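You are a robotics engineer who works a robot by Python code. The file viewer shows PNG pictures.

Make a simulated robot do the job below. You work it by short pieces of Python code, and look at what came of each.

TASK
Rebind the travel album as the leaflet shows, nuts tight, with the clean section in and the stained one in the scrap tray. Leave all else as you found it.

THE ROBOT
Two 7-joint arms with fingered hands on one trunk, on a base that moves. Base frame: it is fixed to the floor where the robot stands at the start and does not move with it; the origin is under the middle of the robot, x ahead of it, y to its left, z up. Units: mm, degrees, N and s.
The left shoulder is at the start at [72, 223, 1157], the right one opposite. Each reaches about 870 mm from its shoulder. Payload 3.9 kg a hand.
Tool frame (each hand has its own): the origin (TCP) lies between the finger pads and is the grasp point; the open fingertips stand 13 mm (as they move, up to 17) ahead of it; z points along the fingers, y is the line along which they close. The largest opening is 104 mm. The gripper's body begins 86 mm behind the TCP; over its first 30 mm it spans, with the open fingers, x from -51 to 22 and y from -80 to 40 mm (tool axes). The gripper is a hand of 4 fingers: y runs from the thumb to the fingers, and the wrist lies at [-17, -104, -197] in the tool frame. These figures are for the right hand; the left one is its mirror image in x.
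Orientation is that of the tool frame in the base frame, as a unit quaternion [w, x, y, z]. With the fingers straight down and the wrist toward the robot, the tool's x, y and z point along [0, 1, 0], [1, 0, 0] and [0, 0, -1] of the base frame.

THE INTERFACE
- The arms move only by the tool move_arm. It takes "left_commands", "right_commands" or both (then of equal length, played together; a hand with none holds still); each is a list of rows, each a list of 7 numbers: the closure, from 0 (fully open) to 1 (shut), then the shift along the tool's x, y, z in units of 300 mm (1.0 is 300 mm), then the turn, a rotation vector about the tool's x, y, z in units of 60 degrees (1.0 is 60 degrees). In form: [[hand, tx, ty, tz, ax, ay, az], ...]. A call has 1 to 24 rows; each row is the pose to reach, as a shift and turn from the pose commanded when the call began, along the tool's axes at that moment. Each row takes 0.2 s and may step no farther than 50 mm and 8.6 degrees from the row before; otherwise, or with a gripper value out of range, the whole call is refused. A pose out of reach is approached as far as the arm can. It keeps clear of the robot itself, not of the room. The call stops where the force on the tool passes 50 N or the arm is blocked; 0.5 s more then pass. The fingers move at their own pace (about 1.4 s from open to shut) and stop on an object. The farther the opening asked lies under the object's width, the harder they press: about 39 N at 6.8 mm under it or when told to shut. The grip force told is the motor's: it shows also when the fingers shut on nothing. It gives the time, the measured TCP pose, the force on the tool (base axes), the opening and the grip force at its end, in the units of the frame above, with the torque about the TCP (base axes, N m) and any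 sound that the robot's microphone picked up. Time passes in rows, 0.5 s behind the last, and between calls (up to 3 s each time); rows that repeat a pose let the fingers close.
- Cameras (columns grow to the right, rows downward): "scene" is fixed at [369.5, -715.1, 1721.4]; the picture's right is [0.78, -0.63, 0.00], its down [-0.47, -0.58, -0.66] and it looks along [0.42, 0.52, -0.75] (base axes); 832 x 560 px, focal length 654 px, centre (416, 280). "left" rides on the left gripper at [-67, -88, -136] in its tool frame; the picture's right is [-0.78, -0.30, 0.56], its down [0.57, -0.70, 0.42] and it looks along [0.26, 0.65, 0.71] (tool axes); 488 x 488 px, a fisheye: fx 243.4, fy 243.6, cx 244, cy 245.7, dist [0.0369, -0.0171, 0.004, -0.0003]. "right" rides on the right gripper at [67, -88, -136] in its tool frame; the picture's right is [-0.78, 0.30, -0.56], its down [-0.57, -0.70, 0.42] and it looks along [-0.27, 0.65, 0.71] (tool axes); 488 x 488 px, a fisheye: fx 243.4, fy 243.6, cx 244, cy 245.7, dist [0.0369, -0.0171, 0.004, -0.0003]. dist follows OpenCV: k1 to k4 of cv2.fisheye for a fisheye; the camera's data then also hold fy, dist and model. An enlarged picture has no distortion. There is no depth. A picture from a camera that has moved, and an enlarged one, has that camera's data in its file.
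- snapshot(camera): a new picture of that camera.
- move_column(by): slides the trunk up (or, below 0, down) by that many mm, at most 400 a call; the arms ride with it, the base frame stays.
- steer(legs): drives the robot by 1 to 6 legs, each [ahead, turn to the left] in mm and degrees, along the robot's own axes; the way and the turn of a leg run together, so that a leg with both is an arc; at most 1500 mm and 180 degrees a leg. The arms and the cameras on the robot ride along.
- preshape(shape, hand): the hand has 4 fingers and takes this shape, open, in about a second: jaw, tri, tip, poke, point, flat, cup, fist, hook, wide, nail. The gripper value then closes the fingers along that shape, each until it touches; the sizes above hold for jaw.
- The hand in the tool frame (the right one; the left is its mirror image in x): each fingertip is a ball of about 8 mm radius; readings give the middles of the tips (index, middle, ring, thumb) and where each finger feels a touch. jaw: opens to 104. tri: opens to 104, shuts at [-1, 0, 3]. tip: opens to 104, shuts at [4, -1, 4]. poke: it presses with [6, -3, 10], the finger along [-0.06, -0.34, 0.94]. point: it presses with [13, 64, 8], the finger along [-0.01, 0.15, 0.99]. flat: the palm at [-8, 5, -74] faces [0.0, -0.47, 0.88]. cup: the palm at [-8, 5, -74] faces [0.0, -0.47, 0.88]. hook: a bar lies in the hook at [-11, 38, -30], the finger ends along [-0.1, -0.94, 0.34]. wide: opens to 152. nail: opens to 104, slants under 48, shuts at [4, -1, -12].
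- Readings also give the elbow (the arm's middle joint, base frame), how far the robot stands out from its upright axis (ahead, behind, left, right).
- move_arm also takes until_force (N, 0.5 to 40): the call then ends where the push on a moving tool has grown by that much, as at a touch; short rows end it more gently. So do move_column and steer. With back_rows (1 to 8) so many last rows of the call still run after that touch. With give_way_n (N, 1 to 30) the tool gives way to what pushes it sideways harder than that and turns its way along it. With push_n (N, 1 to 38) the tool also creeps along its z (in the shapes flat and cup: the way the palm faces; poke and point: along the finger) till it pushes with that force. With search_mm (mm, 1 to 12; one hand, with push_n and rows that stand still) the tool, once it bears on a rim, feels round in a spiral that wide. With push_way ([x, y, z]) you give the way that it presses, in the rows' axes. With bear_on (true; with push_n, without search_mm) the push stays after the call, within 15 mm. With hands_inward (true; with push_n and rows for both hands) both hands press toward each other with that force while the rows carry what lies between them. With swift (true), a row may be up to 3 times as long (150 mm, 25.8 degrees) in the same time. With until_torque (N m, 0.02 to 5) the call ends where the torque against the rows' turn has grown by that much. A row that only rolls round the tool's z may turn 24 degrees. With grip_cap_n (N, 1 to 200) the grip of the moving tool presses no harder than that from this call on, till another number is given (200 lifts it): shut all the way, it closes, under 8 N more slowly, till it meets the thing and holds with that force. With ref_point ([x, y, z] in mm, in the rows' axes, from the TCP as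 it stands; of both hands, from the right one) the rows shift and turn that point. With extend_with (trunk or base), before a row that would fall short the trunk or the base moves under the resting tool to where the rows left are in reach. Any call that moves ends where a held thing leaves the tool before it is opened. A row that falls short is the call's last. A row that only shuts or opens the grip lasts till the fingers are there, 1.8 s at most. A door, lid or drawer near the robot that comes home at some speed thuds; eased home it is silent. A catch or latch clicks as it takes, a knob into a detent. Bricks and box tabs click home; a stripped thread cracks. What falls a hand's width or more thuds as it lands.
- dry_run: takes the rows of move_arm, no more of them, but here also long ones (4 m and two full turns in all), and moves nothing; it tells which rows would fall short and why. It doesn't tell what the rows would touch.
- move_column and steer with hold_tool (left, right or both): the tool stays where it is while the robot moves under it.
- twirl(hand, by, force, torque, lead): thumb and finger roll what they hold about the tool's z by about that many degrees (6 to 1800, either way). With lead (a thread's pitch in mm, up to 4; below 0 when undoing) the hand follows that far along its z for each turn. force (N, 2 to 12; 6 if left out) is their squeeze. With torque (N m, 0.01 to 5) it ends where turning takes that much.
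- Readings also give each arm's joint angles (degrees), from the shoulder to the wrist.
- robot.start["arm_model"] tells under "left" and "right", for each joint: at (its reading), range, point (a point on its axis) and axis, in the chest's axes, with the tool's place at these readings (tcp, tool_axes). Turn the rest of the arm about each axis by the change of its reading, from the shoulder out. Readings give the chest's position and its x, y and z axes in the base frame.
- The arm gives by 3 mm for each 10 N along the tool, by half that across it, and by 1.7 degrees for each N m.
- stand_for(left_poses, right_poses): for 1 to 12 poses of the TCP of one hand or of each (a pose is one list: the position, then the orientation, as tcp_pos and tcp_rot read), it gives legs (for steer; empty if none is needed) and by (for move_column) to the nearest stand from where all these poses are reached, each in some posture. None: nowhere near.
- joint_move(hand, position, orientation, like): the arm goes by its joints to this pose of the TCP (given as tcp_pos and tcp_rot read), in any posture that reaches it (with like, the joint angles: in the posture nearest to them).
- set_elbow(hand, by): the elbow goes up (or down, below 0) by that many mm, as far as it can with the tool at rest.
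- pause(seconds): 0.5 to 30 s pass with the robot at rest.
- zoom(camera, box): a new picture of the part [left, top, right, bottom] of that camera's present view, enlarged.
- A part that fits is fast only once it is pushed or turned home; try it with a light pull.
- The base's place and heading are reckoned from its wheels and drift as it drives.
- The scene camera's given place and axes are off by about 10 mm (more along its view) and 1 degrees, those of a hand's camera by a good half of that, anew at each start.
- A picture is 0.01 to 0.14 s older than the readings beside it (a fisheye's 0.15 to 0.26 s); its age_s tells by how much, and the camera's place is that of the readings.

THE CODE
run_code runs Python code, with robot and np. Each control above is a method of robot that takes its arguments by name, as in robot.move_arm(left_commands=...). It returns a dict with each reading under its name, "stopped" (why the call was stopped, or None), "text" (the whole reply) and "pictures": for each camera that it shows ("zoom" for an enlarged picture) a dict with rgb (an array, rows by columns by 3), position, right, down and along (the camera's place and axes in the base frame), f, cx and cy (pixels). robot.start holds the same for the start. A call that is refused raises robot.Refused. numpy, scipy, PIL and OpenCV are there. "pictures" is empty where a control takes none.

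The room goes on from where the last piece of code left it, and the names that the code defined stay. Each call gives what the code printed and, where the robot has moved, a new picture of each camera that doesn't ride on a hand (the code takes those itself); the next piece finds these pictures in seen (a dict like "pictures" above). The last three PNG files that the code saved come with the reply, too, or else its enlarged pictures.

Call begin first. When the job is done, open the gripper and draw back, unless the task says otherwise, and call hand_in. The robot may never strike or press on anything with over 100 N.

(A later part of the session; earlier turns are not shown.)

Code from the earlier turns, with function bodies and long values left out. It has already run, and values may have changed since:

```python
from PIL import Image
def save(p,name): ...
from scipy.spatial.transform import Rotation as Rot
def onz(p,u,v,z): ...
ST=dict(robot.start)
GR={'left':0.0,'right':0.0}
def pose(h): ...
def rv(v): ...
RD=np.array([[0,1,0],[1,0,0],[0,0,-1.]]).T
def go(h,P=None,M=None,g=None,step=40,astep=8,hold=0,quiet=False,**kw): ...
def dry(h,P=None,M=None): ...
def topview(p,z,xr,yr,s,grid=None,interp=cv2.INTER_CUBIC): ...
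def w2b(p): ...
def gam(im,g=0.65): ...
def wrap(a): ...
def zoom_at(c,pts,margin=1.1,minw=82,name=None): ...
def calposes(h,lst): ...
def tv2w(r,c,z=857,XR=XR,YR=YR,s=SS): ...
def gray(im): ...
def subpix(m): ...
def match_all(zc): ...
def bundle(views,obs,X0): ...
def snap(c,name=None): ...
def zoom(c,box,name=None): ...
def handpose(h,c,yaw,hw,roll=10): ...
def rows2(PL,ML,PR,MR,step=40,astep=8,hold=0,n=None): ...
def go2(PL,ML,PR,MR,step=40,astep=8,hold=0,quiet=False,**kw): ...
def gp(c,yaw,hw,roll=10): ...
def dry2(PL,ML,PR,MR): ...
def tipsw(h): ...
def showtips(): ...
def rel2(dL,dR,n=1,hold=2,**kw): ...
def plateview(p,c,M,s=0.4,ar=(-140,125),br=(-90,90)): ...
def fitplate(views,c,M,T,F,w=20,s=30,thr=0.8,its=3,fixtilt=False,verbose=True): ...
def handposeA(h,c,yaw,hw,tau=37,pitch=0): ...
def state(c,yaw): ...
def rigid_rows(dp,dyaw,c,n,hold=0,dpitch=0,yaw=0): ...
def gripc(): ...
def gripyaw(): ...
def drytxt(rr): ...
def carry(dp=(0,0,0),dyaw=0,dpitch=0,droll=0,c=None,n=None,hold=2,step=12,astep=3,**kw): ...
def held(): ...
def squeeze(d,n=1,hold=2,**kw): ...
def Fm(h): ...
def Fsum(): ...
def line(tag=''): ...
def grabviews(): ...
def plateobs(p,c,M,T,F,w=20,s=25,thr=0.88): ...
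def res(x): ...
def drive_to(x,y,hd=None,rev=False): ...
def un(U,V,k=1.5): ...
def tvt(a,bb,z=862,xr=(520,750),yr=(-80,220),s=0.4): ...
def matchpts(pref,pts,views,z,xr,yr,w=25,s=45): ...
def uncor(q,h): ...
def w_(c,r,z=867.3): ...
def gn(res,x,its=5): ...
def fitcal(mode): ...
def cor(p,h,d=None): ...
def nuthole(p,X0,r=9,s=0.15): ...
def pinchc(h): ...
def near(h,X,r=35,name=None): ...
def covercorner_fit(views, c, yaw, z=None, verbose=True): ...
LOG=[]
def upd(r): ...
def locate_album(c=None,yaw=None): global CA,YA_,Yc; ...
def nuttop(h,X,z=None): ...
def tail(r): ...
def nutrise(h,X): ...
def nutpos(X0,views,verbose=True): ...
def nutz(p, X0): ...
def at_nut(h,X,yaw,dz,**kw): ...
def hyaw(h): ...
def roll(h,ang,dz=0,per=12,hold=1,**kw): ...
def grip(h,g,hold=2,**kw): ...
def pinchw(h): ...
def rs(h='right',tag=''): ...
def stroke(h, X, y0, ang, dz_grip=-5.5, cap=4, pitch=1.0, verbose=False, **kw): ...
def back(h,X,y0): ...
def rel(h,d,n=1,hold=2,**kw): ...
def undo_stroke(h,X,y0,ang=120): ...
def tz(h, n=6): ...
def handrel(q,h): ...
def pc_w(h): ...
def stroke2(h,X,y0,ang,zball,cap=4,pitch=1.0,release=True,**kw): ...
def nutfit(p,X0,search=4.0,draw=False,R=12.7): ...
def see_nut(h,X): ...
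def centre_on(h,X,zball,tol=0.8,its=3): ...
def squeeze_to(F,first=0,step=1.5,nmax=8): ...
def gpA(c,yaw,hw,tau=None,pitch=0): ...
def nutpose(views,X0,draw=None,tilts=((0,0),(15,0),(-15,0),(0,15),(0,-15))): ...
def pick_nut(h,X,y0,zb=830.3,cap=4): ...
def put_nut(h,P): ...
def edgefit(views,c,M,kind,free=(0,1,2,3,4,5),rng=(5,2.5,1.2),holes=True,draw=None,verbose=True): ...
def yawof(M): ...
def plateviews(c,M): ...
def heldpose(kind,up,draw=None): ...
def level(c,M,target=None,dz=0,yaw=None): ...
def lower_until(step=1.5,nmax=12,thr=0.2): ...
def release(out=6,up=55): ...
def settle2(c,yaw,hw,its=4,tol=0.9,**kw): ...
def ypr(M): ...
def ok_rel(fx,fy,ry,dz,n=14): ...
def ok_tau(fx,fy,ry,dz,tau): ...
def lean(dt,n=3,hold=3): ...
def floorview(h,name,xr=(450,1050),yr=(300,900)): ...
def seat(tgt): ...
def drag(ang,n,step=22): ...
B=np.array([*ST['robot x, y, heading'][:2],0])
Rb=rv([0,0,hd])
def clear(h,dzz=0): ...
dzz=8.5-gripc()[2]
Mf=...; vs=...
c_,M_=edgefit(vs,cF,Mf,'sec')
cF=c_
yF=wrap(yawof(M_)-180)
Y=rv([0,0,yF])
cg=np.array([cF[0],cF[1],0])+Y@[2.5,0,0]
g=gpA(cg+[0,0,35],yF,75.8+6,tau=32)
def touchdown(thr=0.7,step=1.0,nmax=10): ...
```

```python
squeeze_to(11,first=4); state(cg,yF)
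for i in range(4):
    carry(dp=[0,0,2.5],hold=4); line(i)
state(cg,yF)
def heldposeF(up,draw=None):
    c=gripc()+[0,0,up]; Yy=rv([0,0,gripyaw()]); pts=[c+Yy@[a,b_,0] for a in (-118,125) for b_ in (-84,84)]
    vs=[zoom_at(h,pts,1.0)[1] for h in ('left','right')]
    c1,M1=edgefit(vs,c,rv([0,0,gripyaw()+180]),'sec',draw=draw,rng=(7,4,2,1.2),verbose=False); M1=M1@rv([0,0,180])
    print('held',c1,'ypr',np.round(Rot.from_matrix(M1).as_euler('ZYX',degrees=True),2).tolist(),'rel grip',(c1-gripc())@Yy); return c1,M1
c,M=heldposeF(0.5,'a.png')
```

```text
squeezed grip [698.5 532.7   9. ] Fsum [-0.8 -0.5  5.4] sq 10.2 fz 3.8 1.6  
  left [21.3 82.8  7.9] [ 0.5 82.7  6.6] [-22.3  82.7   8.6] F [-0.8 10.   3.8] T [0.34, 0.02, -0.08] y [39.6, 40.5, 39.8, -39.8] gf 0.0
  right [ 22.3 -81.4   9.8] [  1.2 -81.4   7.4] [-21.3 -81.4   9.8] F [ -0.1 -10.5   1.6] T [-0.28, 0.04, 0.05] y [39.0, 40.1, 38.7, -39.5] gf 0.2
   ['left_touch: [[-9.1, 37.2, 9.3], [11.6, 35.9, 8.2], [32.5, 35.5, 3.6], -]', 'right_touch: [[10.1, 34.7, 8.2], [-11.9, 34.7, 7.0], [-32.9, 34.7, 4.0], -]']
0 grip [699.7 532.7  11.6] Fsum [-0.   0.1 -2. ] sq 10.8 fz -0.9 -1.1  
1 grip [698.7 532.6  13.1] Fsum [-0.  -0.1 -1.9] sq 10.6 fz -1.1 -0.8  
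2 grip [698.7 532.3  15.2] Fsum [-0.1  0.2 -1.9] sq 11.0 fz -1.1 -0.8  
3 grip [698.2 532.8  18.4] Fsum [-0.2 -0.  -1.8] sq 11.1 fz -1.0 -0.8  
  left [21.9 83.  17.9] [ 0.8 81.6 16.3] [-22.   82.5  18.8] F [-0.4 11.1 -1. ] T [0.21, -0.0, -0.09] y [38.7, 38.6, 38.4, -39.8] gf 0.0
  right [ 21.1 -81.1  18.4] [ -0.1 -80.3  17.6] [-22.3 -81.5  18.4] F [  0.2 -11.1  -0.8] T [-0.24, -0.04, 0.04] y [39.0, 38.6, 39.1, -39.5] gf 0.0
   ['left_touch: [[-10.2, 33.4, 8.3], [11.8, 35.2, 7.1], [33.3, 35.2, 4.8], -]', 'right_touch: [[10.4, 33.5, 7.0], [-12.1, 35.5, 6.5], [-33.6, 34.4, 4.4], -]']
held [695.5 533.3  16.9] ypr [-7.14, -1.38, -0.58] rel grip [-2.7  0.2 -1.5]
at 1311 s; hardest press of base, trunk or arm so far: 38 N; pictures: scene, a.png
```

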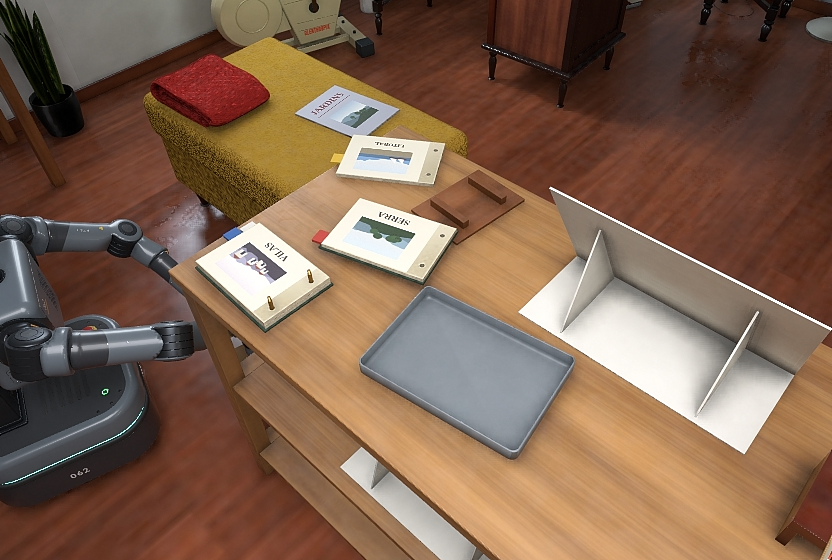

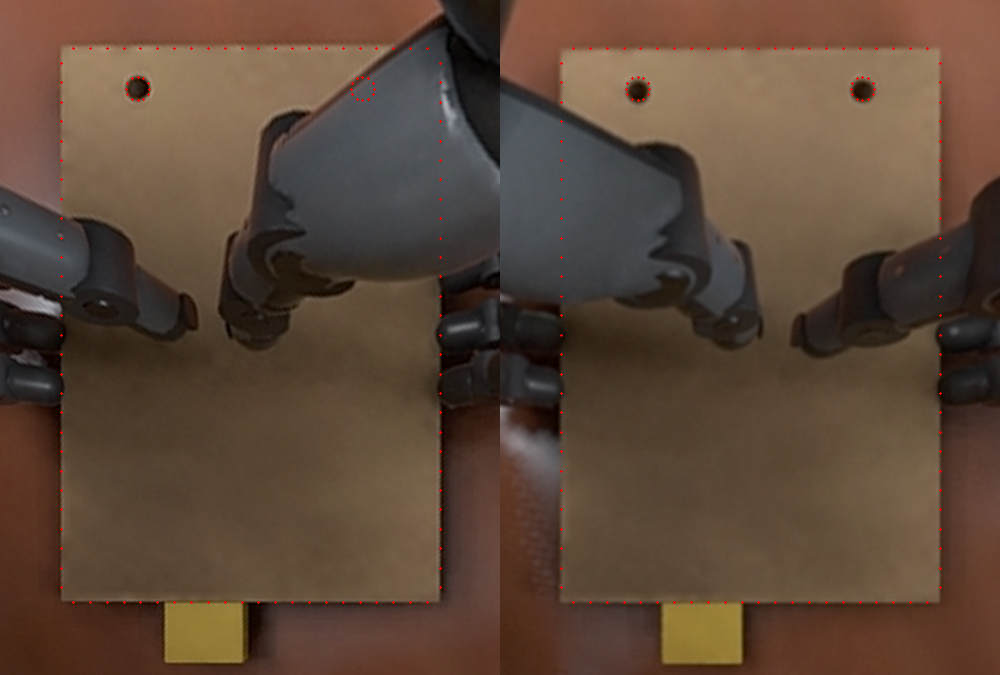

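```python
print(ST['right_elbow'],clear('right'),clear('left'),ST['right_joint angles'])
lean(3); lean(3)
c,M=heldposeF(0.5)
def carryI(dp=(0,0,0),F=13,**kw):
    c=gripc() if 'c' not in kw else kw['c']; p_,M_=pose('right')
    if not any(kw.get(k) for k in ('dyaw','dpitch','droll')): kw['ref_point']=[float(x) for x in M_.T@(c-p_)]
    return carry(dp=dp,hands_inward=True,push_n=F,**kw)
r=carryI(hold=6); line('inward'); print(r['text'])
c,M=heldposeF(0.5)
```

```text
[451.1, 327.9, 501.5] (241, 136) (187, 369) [74.8, 27.6, -115.3, 73.8, 82.2, -47.2, 159.8]
lean grip [698.4 532.6  16.7] Fsum [ 0.2  0.3 -2. ] sq 10.7 fz -1.2 -0.8  
lean grip [699.3 533.1  16.1] Fsum [ 0.  -0.1 -1.8] sq 10.7 fz -0.9 -0.9  
held [696.7 532.8  15.3] ypr [-6.76, -2.82, 0.02] rel grip [-2.5 -0.6 -0.7]
inward grip [699.1 532.3  16.8] Fsum [-0.2 -0.1 -2.1] sq 12.2 fz -1.1 -1.1  
t: 1315.9
left_tcp_pos: [717.1, 584.4, 41.7]
left_tcp_rot: [0.012, 0.043, 0.948, -0.316]
left_wrist_force: [2.1, 13.7, -0.9]
left_mean force: [1.35, 12.11, -1.07]
left_wrist_torque: [0.4, -0.06, -0.15]
left_grip_width: 62.7
left_grip_force: 0.0
left_shape: jaw
left_fingertips: [[-8.9, 39.1, 4.3], [11.2, 40.5, 3.8], [32.9, 39.1, 1.5], [-0.4, -39.8, 2.7]]
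left_touch: [[-10.2, 33.9, 8.3], [14.6, 38.0, 10.9], [32.9, 34.6, 5.6], -]
left_joint angles: [57.0, 24.2, -86.4, 68.6, 64.7, -61.6, 157.1]
left_elbow: [505.7, 868.7, 425.1]
right_tcp_pos: [703.6, 478.1, 44.4]
right_tcp_rot: [-0.313, 0.945, -0.068, 0.062]
right_wrist_force: [-2.3, -12.7, -0.3]
right_mean force: [-1.59, -12.18, -1.07]
right_wrist_torque: [-0.37, 0.01, 0.1]
right_grip_width: 64.6
right_grip_force: 0.0
right_shape: jaw
right_fingertips: [[10.4, 39.3, 3.7], [-10.3, 39.2, 3.8], [-32.5, 39.5, 0.4], [-0.7, -39.5, 2.8]]
right_touch: [[9.6, 34.9, 7.6], [-14.3, 38.6, 11.5], -, -]
right_joint angles: [73.3, 31.5, -113.3, 76.0, 82.7, -42.6, 157.0]
right_elbow: [446.6, 310.1, 500.2]
left joints allow a turn about the tool's z of: [90.0, -40.0]
right joints allow a turn about the tool's z of: [40.0, -80.0]
trunk travel left (down, up): [-16.0, 924.0]
robot x, y, heading: [136.9, 653.9, -9.0]
stands out: [660.0, 242.0, 346.0, 370.0]
chest position: [135.9, 653.0, 564.3]
chest axes: [[0.9877, -0.1566, -0.0005], [0.1566, 0.9877, 0.0], [0.0004, -0.0001, 1.0]]
hardest press of base, trunk or arm so far: 38 N
held [695.5 532.9  15.7] ypr [-6.92, -2.11, -0.38] rel grip [-3.7  0.2 -1.2]
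at 1316 s; hardest press of base, trunk or arm so far: 38 N; pictures: scene, 1574_zoom.png, 1577_zoom.png, 1579_zoom.png
```

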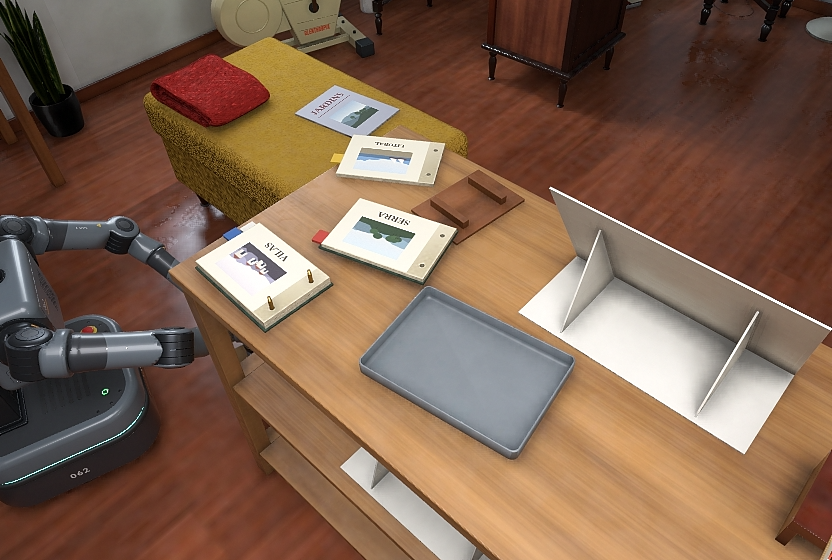

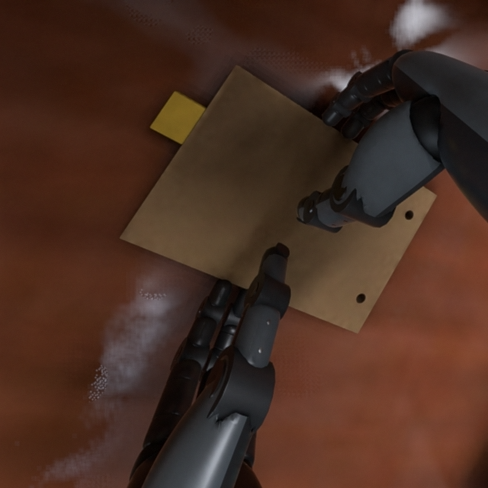

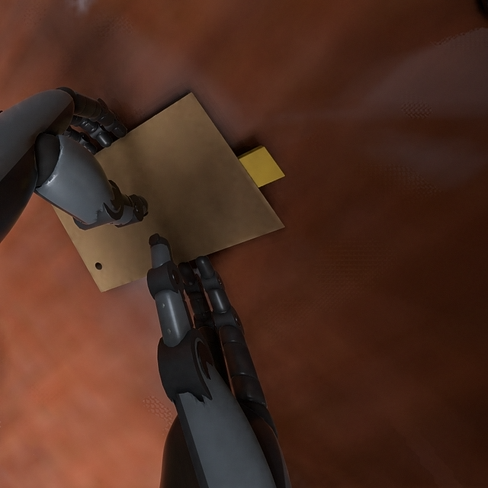

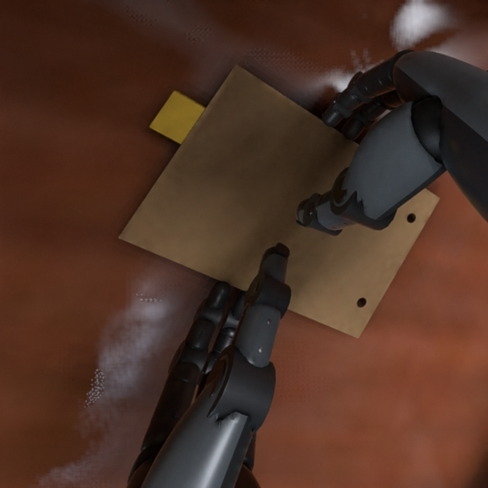

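```python
lean(-1.5)
carryI(dp=[0,0,12],dpitch=2,hold=4); line('up'); c,M=heldposeF(0.0)
def tl(): print('   ',round(np.linalg.norm(pose('left')[0]-pose('right')[0]),1),[x for x in LOG[-1]['text'].split('\n') if 'touch' in x],ST['robot x, y, heading'])
tl()
upd(robot.steer(legs=[[-200,0]])); line('back'); tl(); c,M=heldposeF(0.0)
```

```text
lean grip [698.4 531.5  17.9] Fsum [ 0.   0.2 -1.6] sq 13.3 fz -0.9 -0.8  
up grip [698.1 532.5  29.3] Fsum [ 0.1 -0.3 -2.1] sq 12.8 fz -1.2 -0.9  
held [695.7 532.9  28.2] ypr [-7.17, -0.19, -0.16] rel grip [-2.4  0.1 -1.1]
    105.8 ['left_touch: [[-9.4, 33.1, 8.0], [14.1, 37.1, 11.4], -, -]', 'right_touch: [[10.4, 34.0, 7.7], [-13.1, 37.8, 9.7], [-33.1, 35.4, 5.6], -]'] [136.9, 653.9, -9.0]
back grip [498.8 563.7  29.2] Fsum [-0.4 -0.9 -3.4] sq 12.2 fz -2.1 -1.3  
    106.0 ['left_touch: [[-9.7, 33.9, 7.2], [14.4, 37.5, 9.7], [33.0, 35.4, 5.2], -]', 'right_touch: [[10.3, 34.1, 8.1], [-14.5, 36.4, 10.4], [-32.9, 35.6, 6.3], -]'] [-67.0, 684.9, -9.0]
held [496.1 564.3  29.3] ypr [-7.26, 0.15, -0.48] rel grip [-2.7  0.3  0.1]
at 1321 s; hardest press of base, trunk or arm so far: 38 N; pictures: scene, 1586_zoom.png, 1589_zoom.png, 1591_zoom.png
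```

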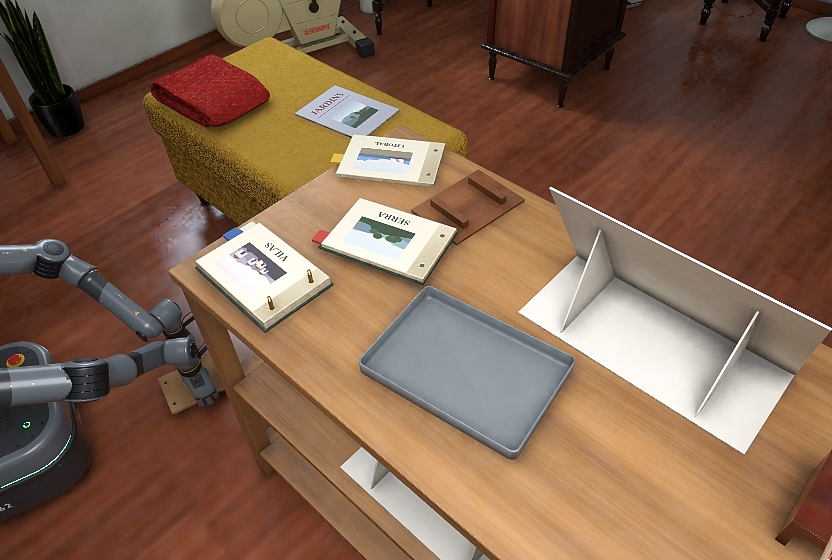

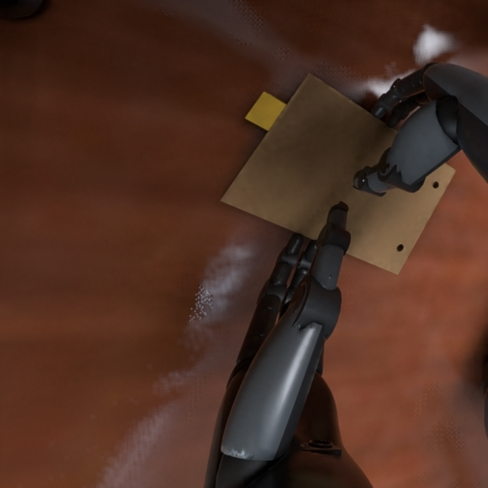

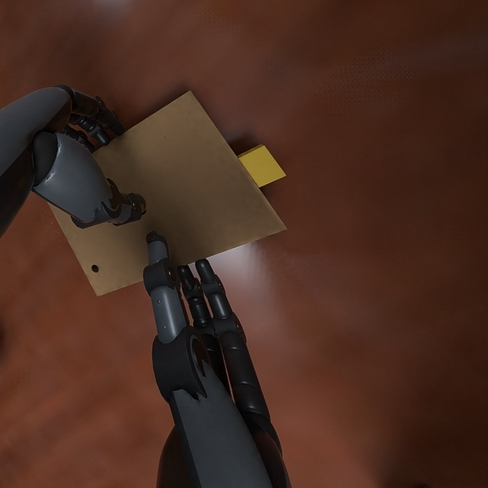

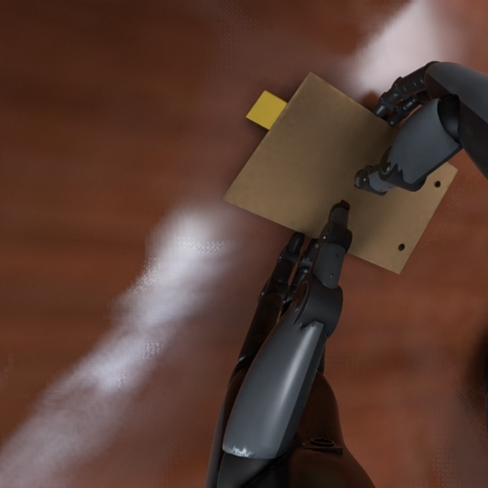

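```python
upd(robot.steer(legs=[[-30,0]])); line('back')
for k in range(2):
    upd(robot.steer(legs=[[0,float((-80-ST['robot x, y, heading'][2])/(2-k))]])); line('turn'); tl()
    if ST['stopped'] or Fsum()[1]<8: break
c,M=heldposeF(0.0)
pl=snap('left'); pr=snap('right'); Image.fromarray(gam(np.hstack([pl['rgb'],pr['rgb']]),0.7)).save('a.png')
```

```text
back grip [467.4 569.1  30.1] Fsum [ 0.8 -1.4 -3.2] sq 13.1 fz -2.0 -1.2  
turn grip [291.5 261.3  29.9] Fsum [-0.5 -0.3 -2.4] sq 14.2 fz -0.7 -1.7  
    104.7 ['left_touch: [[-10.5, 33.6, 8.3], [13.9, 37.0, 9.2], [33.3, 34.9, 4.9], -]', 'right_touch: [[9.8, 34.2, 7.8], [-13.8, 36.0, 11.8], -, -]'] [-94.5, 686.8, -44.9]
turn grip [-27.5 115.8  29.9] Fsum [-1.  -0.8 -2.6] sq 13.0 fz -1.8 -0.8  
    105.2 ['left_touch: [[-10.0, 34.1, 9.0], [14.8, 37.0, 10.2], -, -]', 'right_touch: [[10.0, 34.4, 8.8], [-13.6, 36.6, 11.0], -, -]'] [-93.5, 688.8, -79.9]
held [-27.2 118.3  29.3] ypr [-78.37, 1.73, -0.45] rel grip [-2.4  0.7 -0.6]
at 1327 s; hardest press of base, trunk or arm so far: 38 N; pictures: scene, a.png
```

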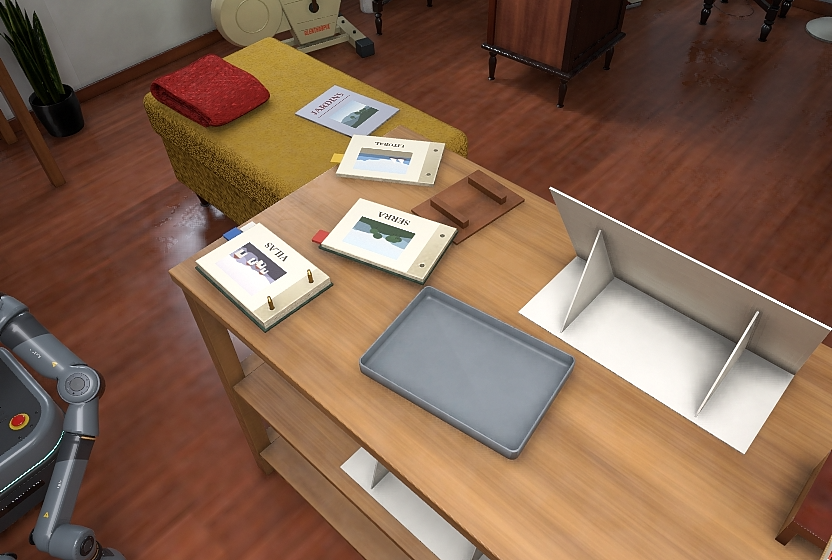

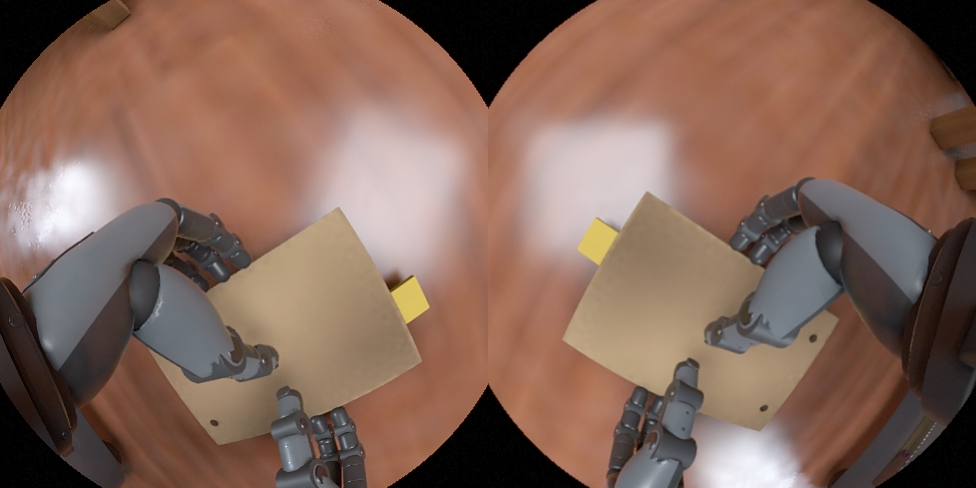

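```python
carryI(dp=[0,0,6],F=16,hold=6); line('16'); tl(); c,M=heldposeF(0.0)
for d in (250,320):
    upd(robot.steer(legs=[[d,0]])); line('fwd'); tl(); c,M=heldposeF(0.0)
    if ST['stopped'] or Fsum()[1]<8: break
pl=snap('left'); pr=snap('right'); Image.fromarray(gam(np.hstack([pl['rgb'],pr['rgb']]),0.7)).save('a.png')
```

```text
16 grip [-27.8 116.   35.5] Fsum [ 0.2  0.3 -2.2] sq 15.3 fz -1.2 -1.0  
    103.1 ['left_touch: [[-9.8, 34.7, 9.0], [14.0, 38.5, 10.4], [32.6, 34.8, 4.8], -]', 'right_touch: [[10.4, 35.6, 9.2], [-13.8, 38.6, 10.0], [-33.0, 35.4, 5.3], -]'] [-93.5, 688.8, -79.9]
held [-28.4 118.2  34.4] ypr [-78.3, 2.81, -0.24] rel grip [-2.4 -0.2 -1.1]
fwd grip [  14.7 -130.3   35.8] Fsum [-0.6  0.6 -2.3] sq 15.8 fz -1.4 -0.9  
    103.7 ['left_touch: [[-10.5, 33.5, 7.9], [13.5, 37.8, 11.2], [32.5, 35.1, 5.5], -]', 'right_touch: [[10.0, 35.2, 8.6], [-14.5, 37.2, 10.5], [-32.9, 34.6, 5.1], -]'] [-50.5, 439.5, -80.4]
held [  14.5 -128.5   35. ] ypr [-78.53, 2.71, -0.35] rel grip [-1.8  0.2 -0.9]
fwd grip [  71.4 -451.9   35.8] Fsum [ 0.5  0.  -2.1] sq 16.5 fz -1.3 -0.8  
    103.4 ['left_touch: [[-10.9, 34.9, 9.1], [13.6, 37.7, 11.8], [33.4, 34.1, 4.0], -]', 'right_touch: [[11.1, 35.5, 8.5], [-14.1, 35.9, 11.3], [-33.1, 33.0, 3.6], -]'] [4.7, 116.2, -80.2]
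held [  71.5 -449.9   34.9] ypr [-78.6, 4.97, 0.28] rel grip [-1.9  0.5 -1. ]
at 1339 s; hardest press of base, trunk or arm so far: 38 N; pictures: scene, a.png
```

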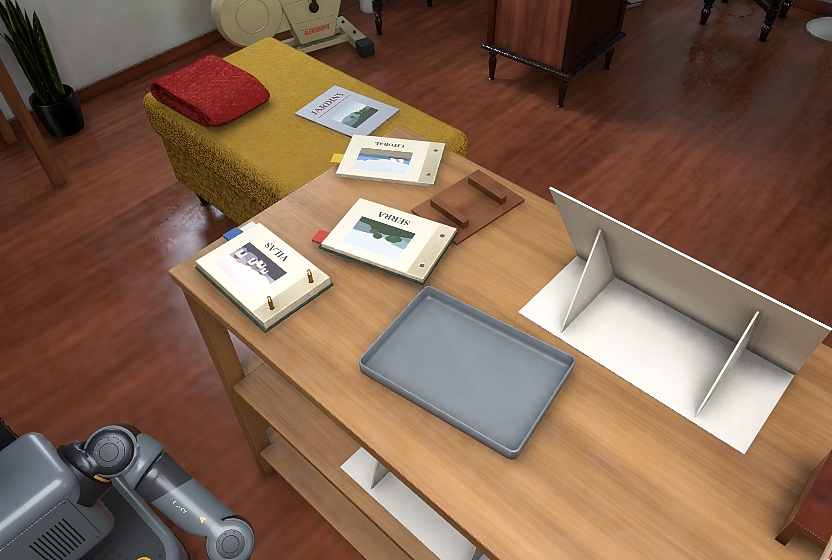

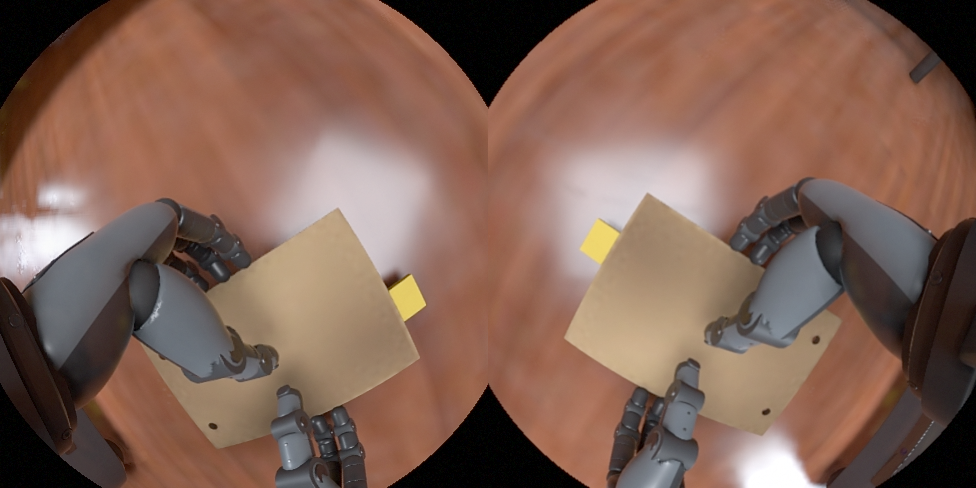

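```python
carryI(dp=[0,0,-12],dpitch=-3,F=12,hold=3); line('dn')
for i in range(10):
    carry(dp=[0,0,-2],hold=4); f=line(i)
    if f[2]>0.3 or gripc()[2]<10.2: break
release(out=6,up=70); print(clear('left'),clear('right'))
cF=gripc()*[1,1,0]+[0,0,9.5]; yF=gripyaw(); Y=rv([0,0,yF]); pts=[cF+Y@[a,b_,0] for a in (-118,140) for b_ in (-84,84)]
vs=[zoom_at(h,pts,1.0)[1] for h in ('left','right')]
cF,M_=edgefit(vs,cF,rv([0,0,yF+180]),'sec',draw='a.png',rng=(7,4,2,1.2)); yF=wrap(yawof(M_)-180); print(cF,yF)
```

```text
dn grip [  71.8 -451.1   23.1] Fsum [ 0.2  0.2 -2.2] sq 13.3 fz -1.2 -1.1  
0 grip [  71.2 -451.1   22.1] Fsum [-0.2  0.2 -2.4] sq 12.5 fz -1.4 -1.1  
1 grip [  71.7 -451.    19. ] Fsum [-0.1  0.4 -2.3] sq 11.9 fz -1.2 -1.0  
2 grip [  71.9 -450.9   17.3] Fsum [-0.5 -0.3 -2.1] sq 11.5 fz -1.0 -1.1  
3 grip [  71.9 -451.    16. ] Fsum [ 0.1  0.1 -2.1] sq 11.2 fz -1.3 -0.8  
4 grip [  71.9 -451.4   13.3] Fsum [ 0.2  0.3 -2.4] sq 10.9 fz -1.2 -1.1  
5 grip [  70.7 -451.5   12.4] Fsum [-0.   0.1 -2.2] sq 11.0 fz -0.8 -1.4  
6 grip [  71.1 -451.4    9.9] Fsum [ 0.1  0.3 -0.3] sq 11.2 fz 0.5 -0.8  
loose grip [  71.1 -450.9    9.4] Fsum [-0.3 -0.5 -1.4] sq 6.2 fz -0.5 -0.9  
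up grip [  71.5 -451.4   79.8] Fsum [ 0.  -0.1  0.2] sq 0.0 fz 0.3 -0.1  
(220, 177) (272, 600)
sec [  71.2 -449.1    9.4] ypr [101.3, -0.07, 0.11] inl 140 / 164 rms 0.19
[  71.2 -449.1    9.4] -78.69916112641819
at 1355 s; hardest press of base, trunk or arm so far: 38 N; pictures: scene, a.png
```

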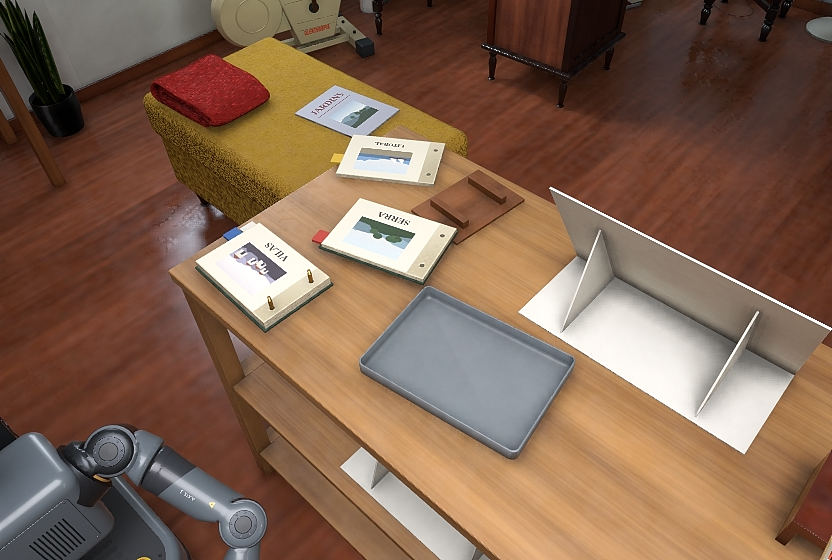

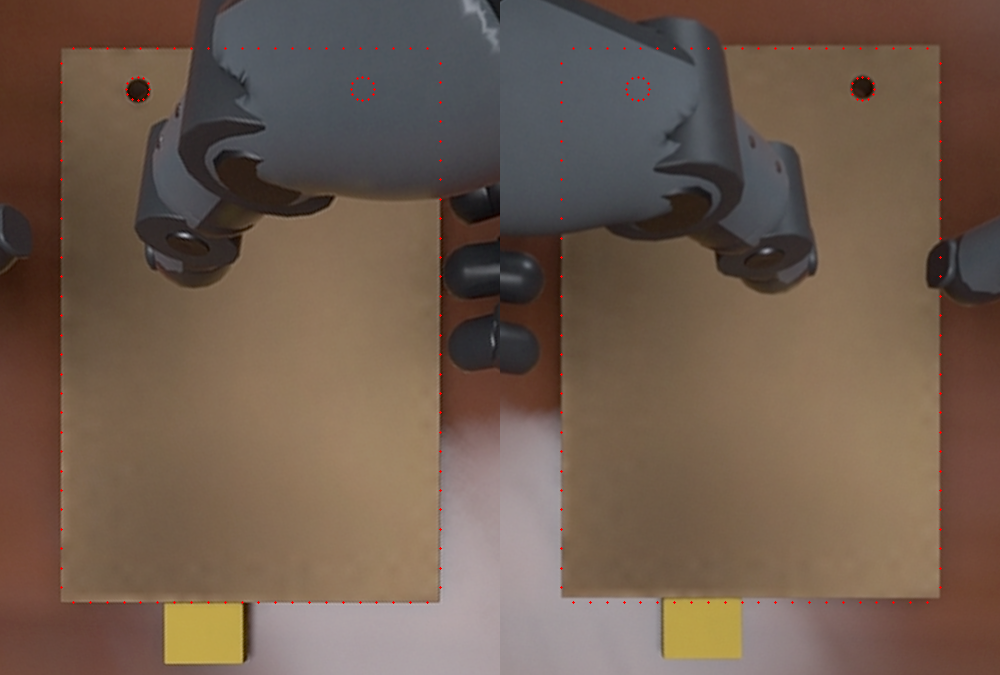

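```python
upd(robot.move_column(by=200))
B=np.array([*ST['robot x, y, heading'][:2],0]); hd=ST['robot x, y, heading'][2]; Rb=rv([0,0,hd]); zc=ST['chest position'][2]
rel2(Rb@[-20,90,40],Rb@[0,-30,0],n=4,hold=0)
PL=B+Rb@[470,250,zc-270]; ML=rv([0,0,hd])@RD; print(dry('left',PL,ML)); go('left',PL,ML,hold=1)
print('L elbow',(np.array(ST['left_elbow'])-B)@Rb,ST['left_joint angles'],ST['stands out'])
PRr=B+Rb@[540,-40,zc-564+90]; print(dry('right',PRr,rv([0,0,hd])@RD))
```

```text
every row is in reach
left fingertips at the last pose, as now bent (base frame): [[328.0, -345.0, 492.0], [349.0, -341.0, 492.0], [371.0, -338.0, 496.0], [325.0, -266.0, 493.0]]
   !! STOP 1361.4 stopped in row 7 (left hand): the arm was blocked (forearm on something outside); the commanded pose is now the measured one
left t 1361.4 pos [ 254.6 -373.7  402.2] z [-0.41, -0.01, -0.91] y [0.83, -0.41, -0.37] F [-0.2, -0.4, 0.5] T [0.03, 0.05, 0.01] w 62.5 gf 0.0 stop stopped in row 7 (left hand): the arm was blocked (forearm on something outside); the commanded pose is now the measured one
L elbow [270.7 440.  735.7] [61.3, 66.3, -86.2, 118.6, 52.0, -69.2, 135.4] [654.0, 235.0, 512.0, 417.0]
every row is in reach
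right fingertips at the last pose, as now bent (base frame): [[74.0, -459.0, 286.0], [54.0, -463.0, 286.0], [32.0, -468.0, 290.0], [51.0, -383.0, 286.0]]
at 1361 s; hardest press of base, trunk or arm so far: 38 N; pictures: scene
```

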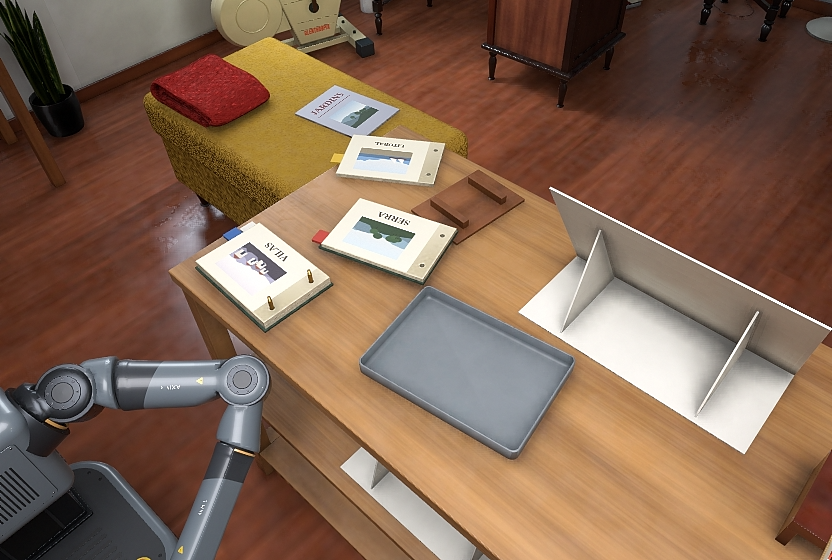

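```python
print(LOG[-1]['text'][-400:])
r=rel('left',Rb@[45,-55,-25],n=4,hold=1); print((np.array(ST['left_elbow'])-B)@Rb,ST['stands out'],r['stopped'])
```

```text
.0]
robot x, y, heading: [4.6, 116.3, -80.2]
stands out: [654.0, 235.0, 512.0, 417.0]
chest position: [5.6, 121.0, 764.6]
chest axes: [[0.1666, -0.986, 0.0001], [0.986, 0.1666, 0.0012], [-0.0012, -0.0001, 1.0]]
hardest press of base, trunk or arm so far: 38 N
stops so far: 1
stopped in row 7 (left hand): the arm was blocked (forearm on something outside); the commanded pose is now the measured one
[315.6 386.6 706. ] [655.0, 235.0, 458.0, 416.0] None
at 1363 s; hardest press of base, trunk or arm so far: 38 N; pictures: scene
```

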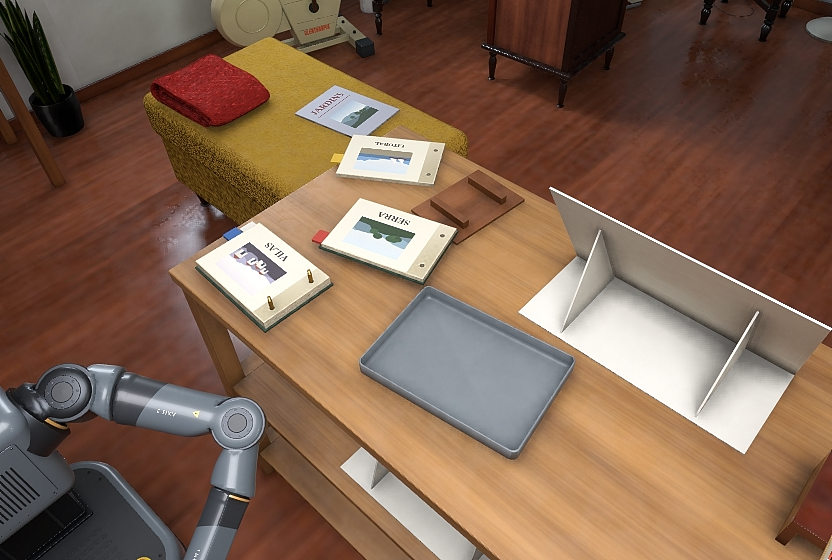

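```python
def elb(h):
    x,y,hd=ST['robot x, y, heading']; return (np.array(ST[h+'_elbow'])-[x,y,0])@rv([0,0,hd])
for k in range(2):
    upd(robot.set_elbow(hand='left',by=-80)); print(elb('left'),ST['stands out'],ST['left_joint angles'],ST['stopped'])
upd(robot.set_elbow(hand='right',by=-90)); print(elb('right'),ST['stands out'],ST['right_joint angles'],ST['stopped'])
pr=snap('right'); pl=snap('left'); Image.fromarray(gam(np.hstack([pl['rgb'],pr['rgb']]),0.7)).save('a.png')
```

```text
[281.7 382.1 632.6] [655.0, 235.0, 451.0, 416.0] [45.3, 45.1, -64.6, 102.1, 42.5, -82.0, 124.7] None
[237.  332.1 549.4] [655.0, 235.0, 407.0, 416.0] [29.1, 28.7, -42.7, 98.0, 24.1, -92.9, 108.4] None
[ 305.8 -366.9  665.7] [655.0, 235.0, 407.0, 441.0] [56.0, 45.1, -81.9, 88.7, 64.4, -63.9, 151.0] None
at 1366 s; hardest press of base, trunk or arm so far: 38 N; pictures: scene, a.png
```

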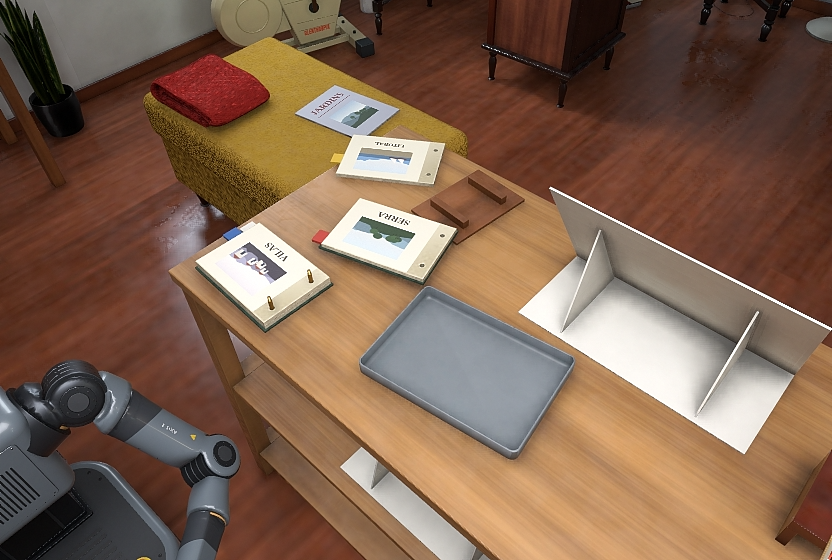

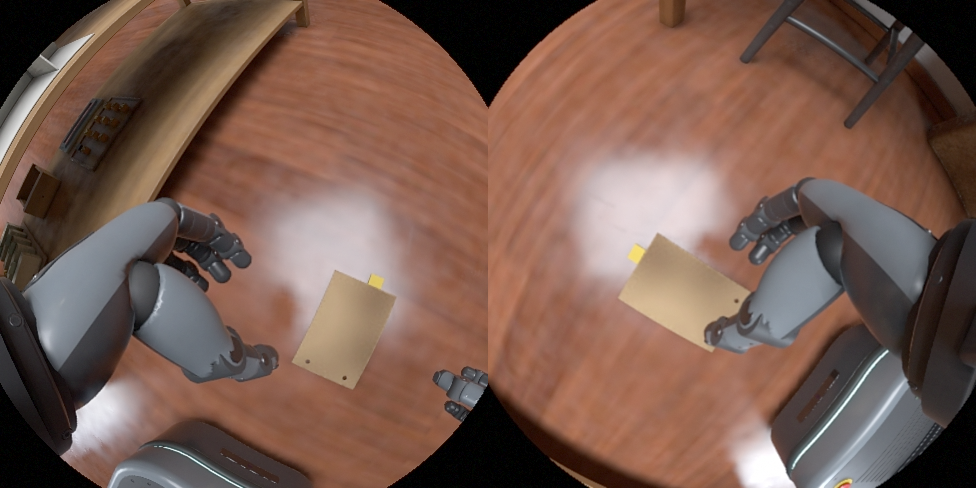

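```python
for uv in [(258,61),(360,125),(184,24)]: print(onz(pr,*uv,0))
def go_safe(h,P,M,lim=400,step=35,astep=12,verbose=True):
    for k in range(40):
        p_,M_=pose(h); d=np.array(P)-p_; w=np.degrees(Rot.from_matrix(M@M_.T).as_rotvec())
        n=max(np.linalg.norm(d)/step,np.linalg.norm(w)/astep)
        f=1 if n<=1.3 else 1/n
        r=go(h,p_+d*f,rv(w*f)@M_,quiet=True); e=elb(h)
        if r['stopped']: print('stopped',e); return False
        if abs(e[1])>lim:
            upd(robot.set_elbow(hand=h,by=-50)); e=elb(h)
            if abs(e[1])>lim+15: print('elbow out',e); return False
        if f==1: break
    if verbose: print(h,pose(h)[0],'elbow',elb(h),ST[h+'_joint angles'],ST['stands out'])
    return True
go_safe('left',B+Rb@[500,200,zc-330],rv([0,0,hd])@RD,lim=350)
```

```text
[-405.8 -738.1    0. ]
[-501.1 -450.1    0. ]
[-356.3 -955.6    0. ]
left [ 286.1 -343.4  435.1] elbow [ 97.3 334.9 500.3] [0.2, 24.5, -21.3, 125.4, 5.4, -82.1, 31.2] [655.0, 235.0, 404.0, 441.0]
at 1372 s; hardest press of base, trunk or arm so far: 38 N; pictures: scene
```

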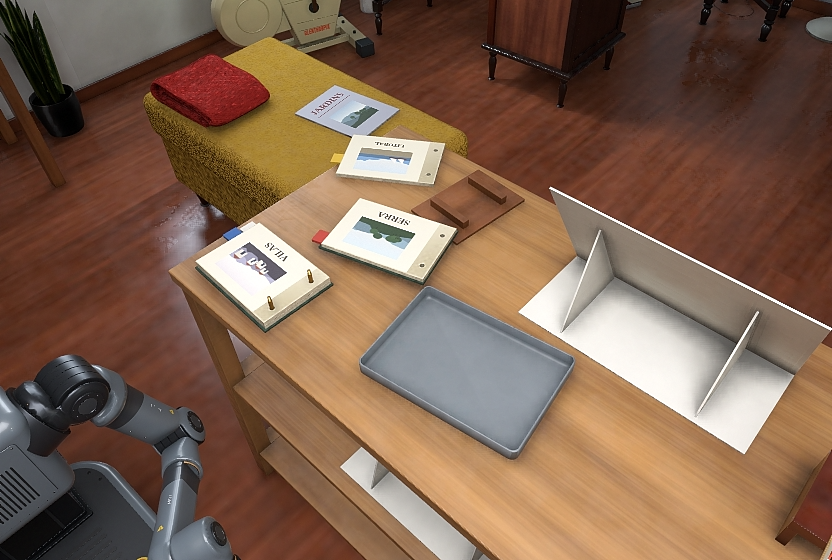

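```python
go_safe('left',B+Rb@[640,230,zc-120],rv([0,0,hd])@rv([0,-20,0])@RD,lim=350); print(clear('left',-200))
upd(robot.set_elbow(hand='right',by=-60)); print(elb('right'),ST['stands out'])
go_safe('right',B+Rb@[600,-60,zc-564+110],rv([0,0,hd])@RD,lim=350)
```

```text
left [ 340.1 -476.3  644.1] elbow [236.4 337.6 555.3] [28.1, 27.1, -9.4, 116.5, 12.9, -83.0, 26.4] [699.0, 235.0, 407.0, 441.0]
(141, 152)
[ 274.2 -357.4  606. ] [699.0, 235.0, 407.0, 434.0]
right [  47.4 -484.6  310. ] elbow [ 287.9 -341.4  604.8] [45.7, 35.8, -77.2, 87.6, 16.1, -58.5, 82.4] [699.0, 235.0, 407.0, 407.0]
at 1386 s; hardest press of base, trunk or arm so far: 38 N; pictures: scene
```

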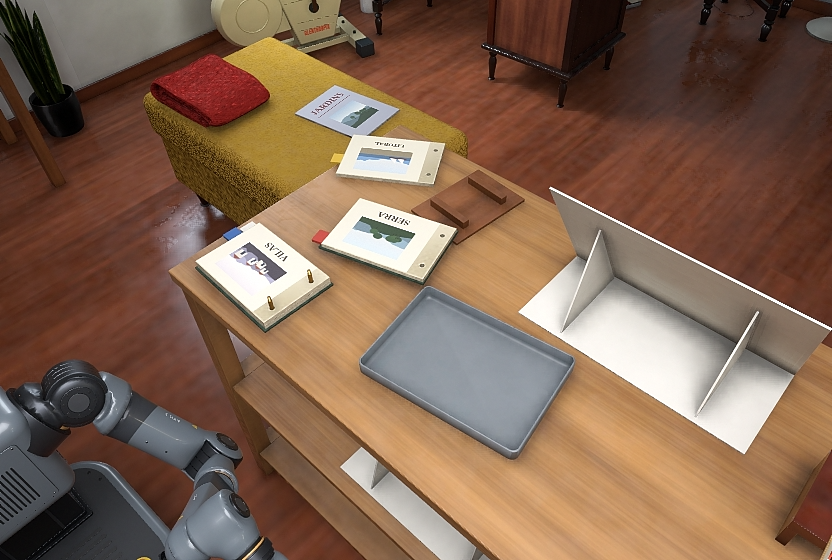

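```python
MT=rv([0,0,yF+90])@RD
go_safe('right',B+Rb@[532,-46,zc-564+70],MT,lim=350)
upd(robot.preshape(shape='nail',hand='right')); GR['right']=0
r=grip('right',0.55); print(ST['right_grip_width'],ST['right_fingertips'])
upd(robot.steer(legs=[[160,0]])); print(ST['robot x, y, heading'],ST['stopped'],clear('left',-205),clear('right',-205),ST['stands out'])
```

```text
right [  50.8 -415.5  270.3] elbow [ 249.5 -306.   551.1] [32.2, 24.7, -43.2, 76.4, 72.4, -64.4, -61.0] [699.0, 235.0, 407.0, 389.0]
46.3 [[10.2, 30.0, -11.8], [-11.0, -3.3, -46.5], [-30.1, -7.6, -54.3], [-0.4, -32.1, -12.3]]
[33.8, -39.4, -80.4] None (134, 149) (118, 620) [700.0, 240.0, 407.0, 388.0]
at 1399 s; hardest press of base, trunk or arm so far: 38 N; pictures: scene
```

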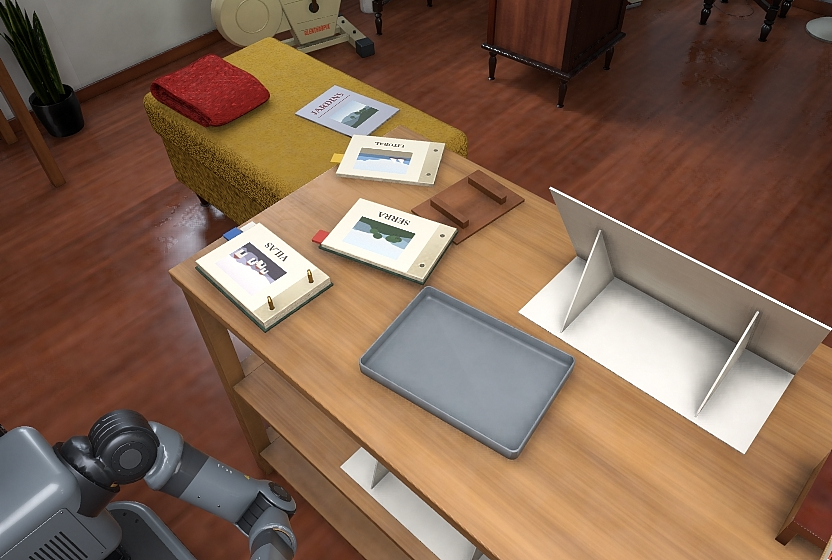

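```python
upd(robot.set_elbow(hand='right',by=30)); print(elb('right'),ST['stands out'],clear('right',-205))
upd(robot.move_column(by=-205)); print(ST['stopped'],pose('right')[0],clear('left'),clear('right'))
r=grip('right',0.70); print(ST['right_grip_width'],ST['right_fingertips']); r=grip('right',0.55); print(ST['right_grip_width'],ST['right_fingertips'])
Y=rv([0,0,yF]); TAB=np.array([cF[0],cF[1],8])+Y@[123,-18.5,0]; print(TAB,tipsw('right'))
q=zoom_at('right',[TAB+[x,y,z] for x in (-45,45) for y in (-45,45) for z in (0,60)],1.0)[1]; save(q,'a.png')
Image.fromarray(gam(topview(q,8,(TAB[0]-50,TAB[0]+50),(TAB[1]-50,TAB[1]+50),0.15,grid=10),0.7)).save('b.png')
```

```text
[ 273.4 -329.7  577.8] [700.0, 240.0, 407.0, 407.0] (157, 620)
None [  78.5 -574.9   65.3] (136, 149) (160, 620)
30.5 [[8.8, 22.7, -12.3], [-11.0, -3.3, -46.5], [-30.1, -7.6, -54.3], [1.2, -23.6, -13.0]]
46.6 [[10.4, 30.4, -12.3], [-11.0, -3.3, -46.5], [-30.1, -7.6, -54.3], [0.4, -32.0, -12.9]]
[  77.2 -573.4    8. ] [[ 106.1 -558.8   77.4]
 [  77.  -586.6  111.2]
 [  76.5 -606.3  118.8]
 [  46.8 -580.6   77.5]]
at 1406 s; hardest press of base, trunk or arm so far: 38 N; pictures: scene, a.png, b.png
```

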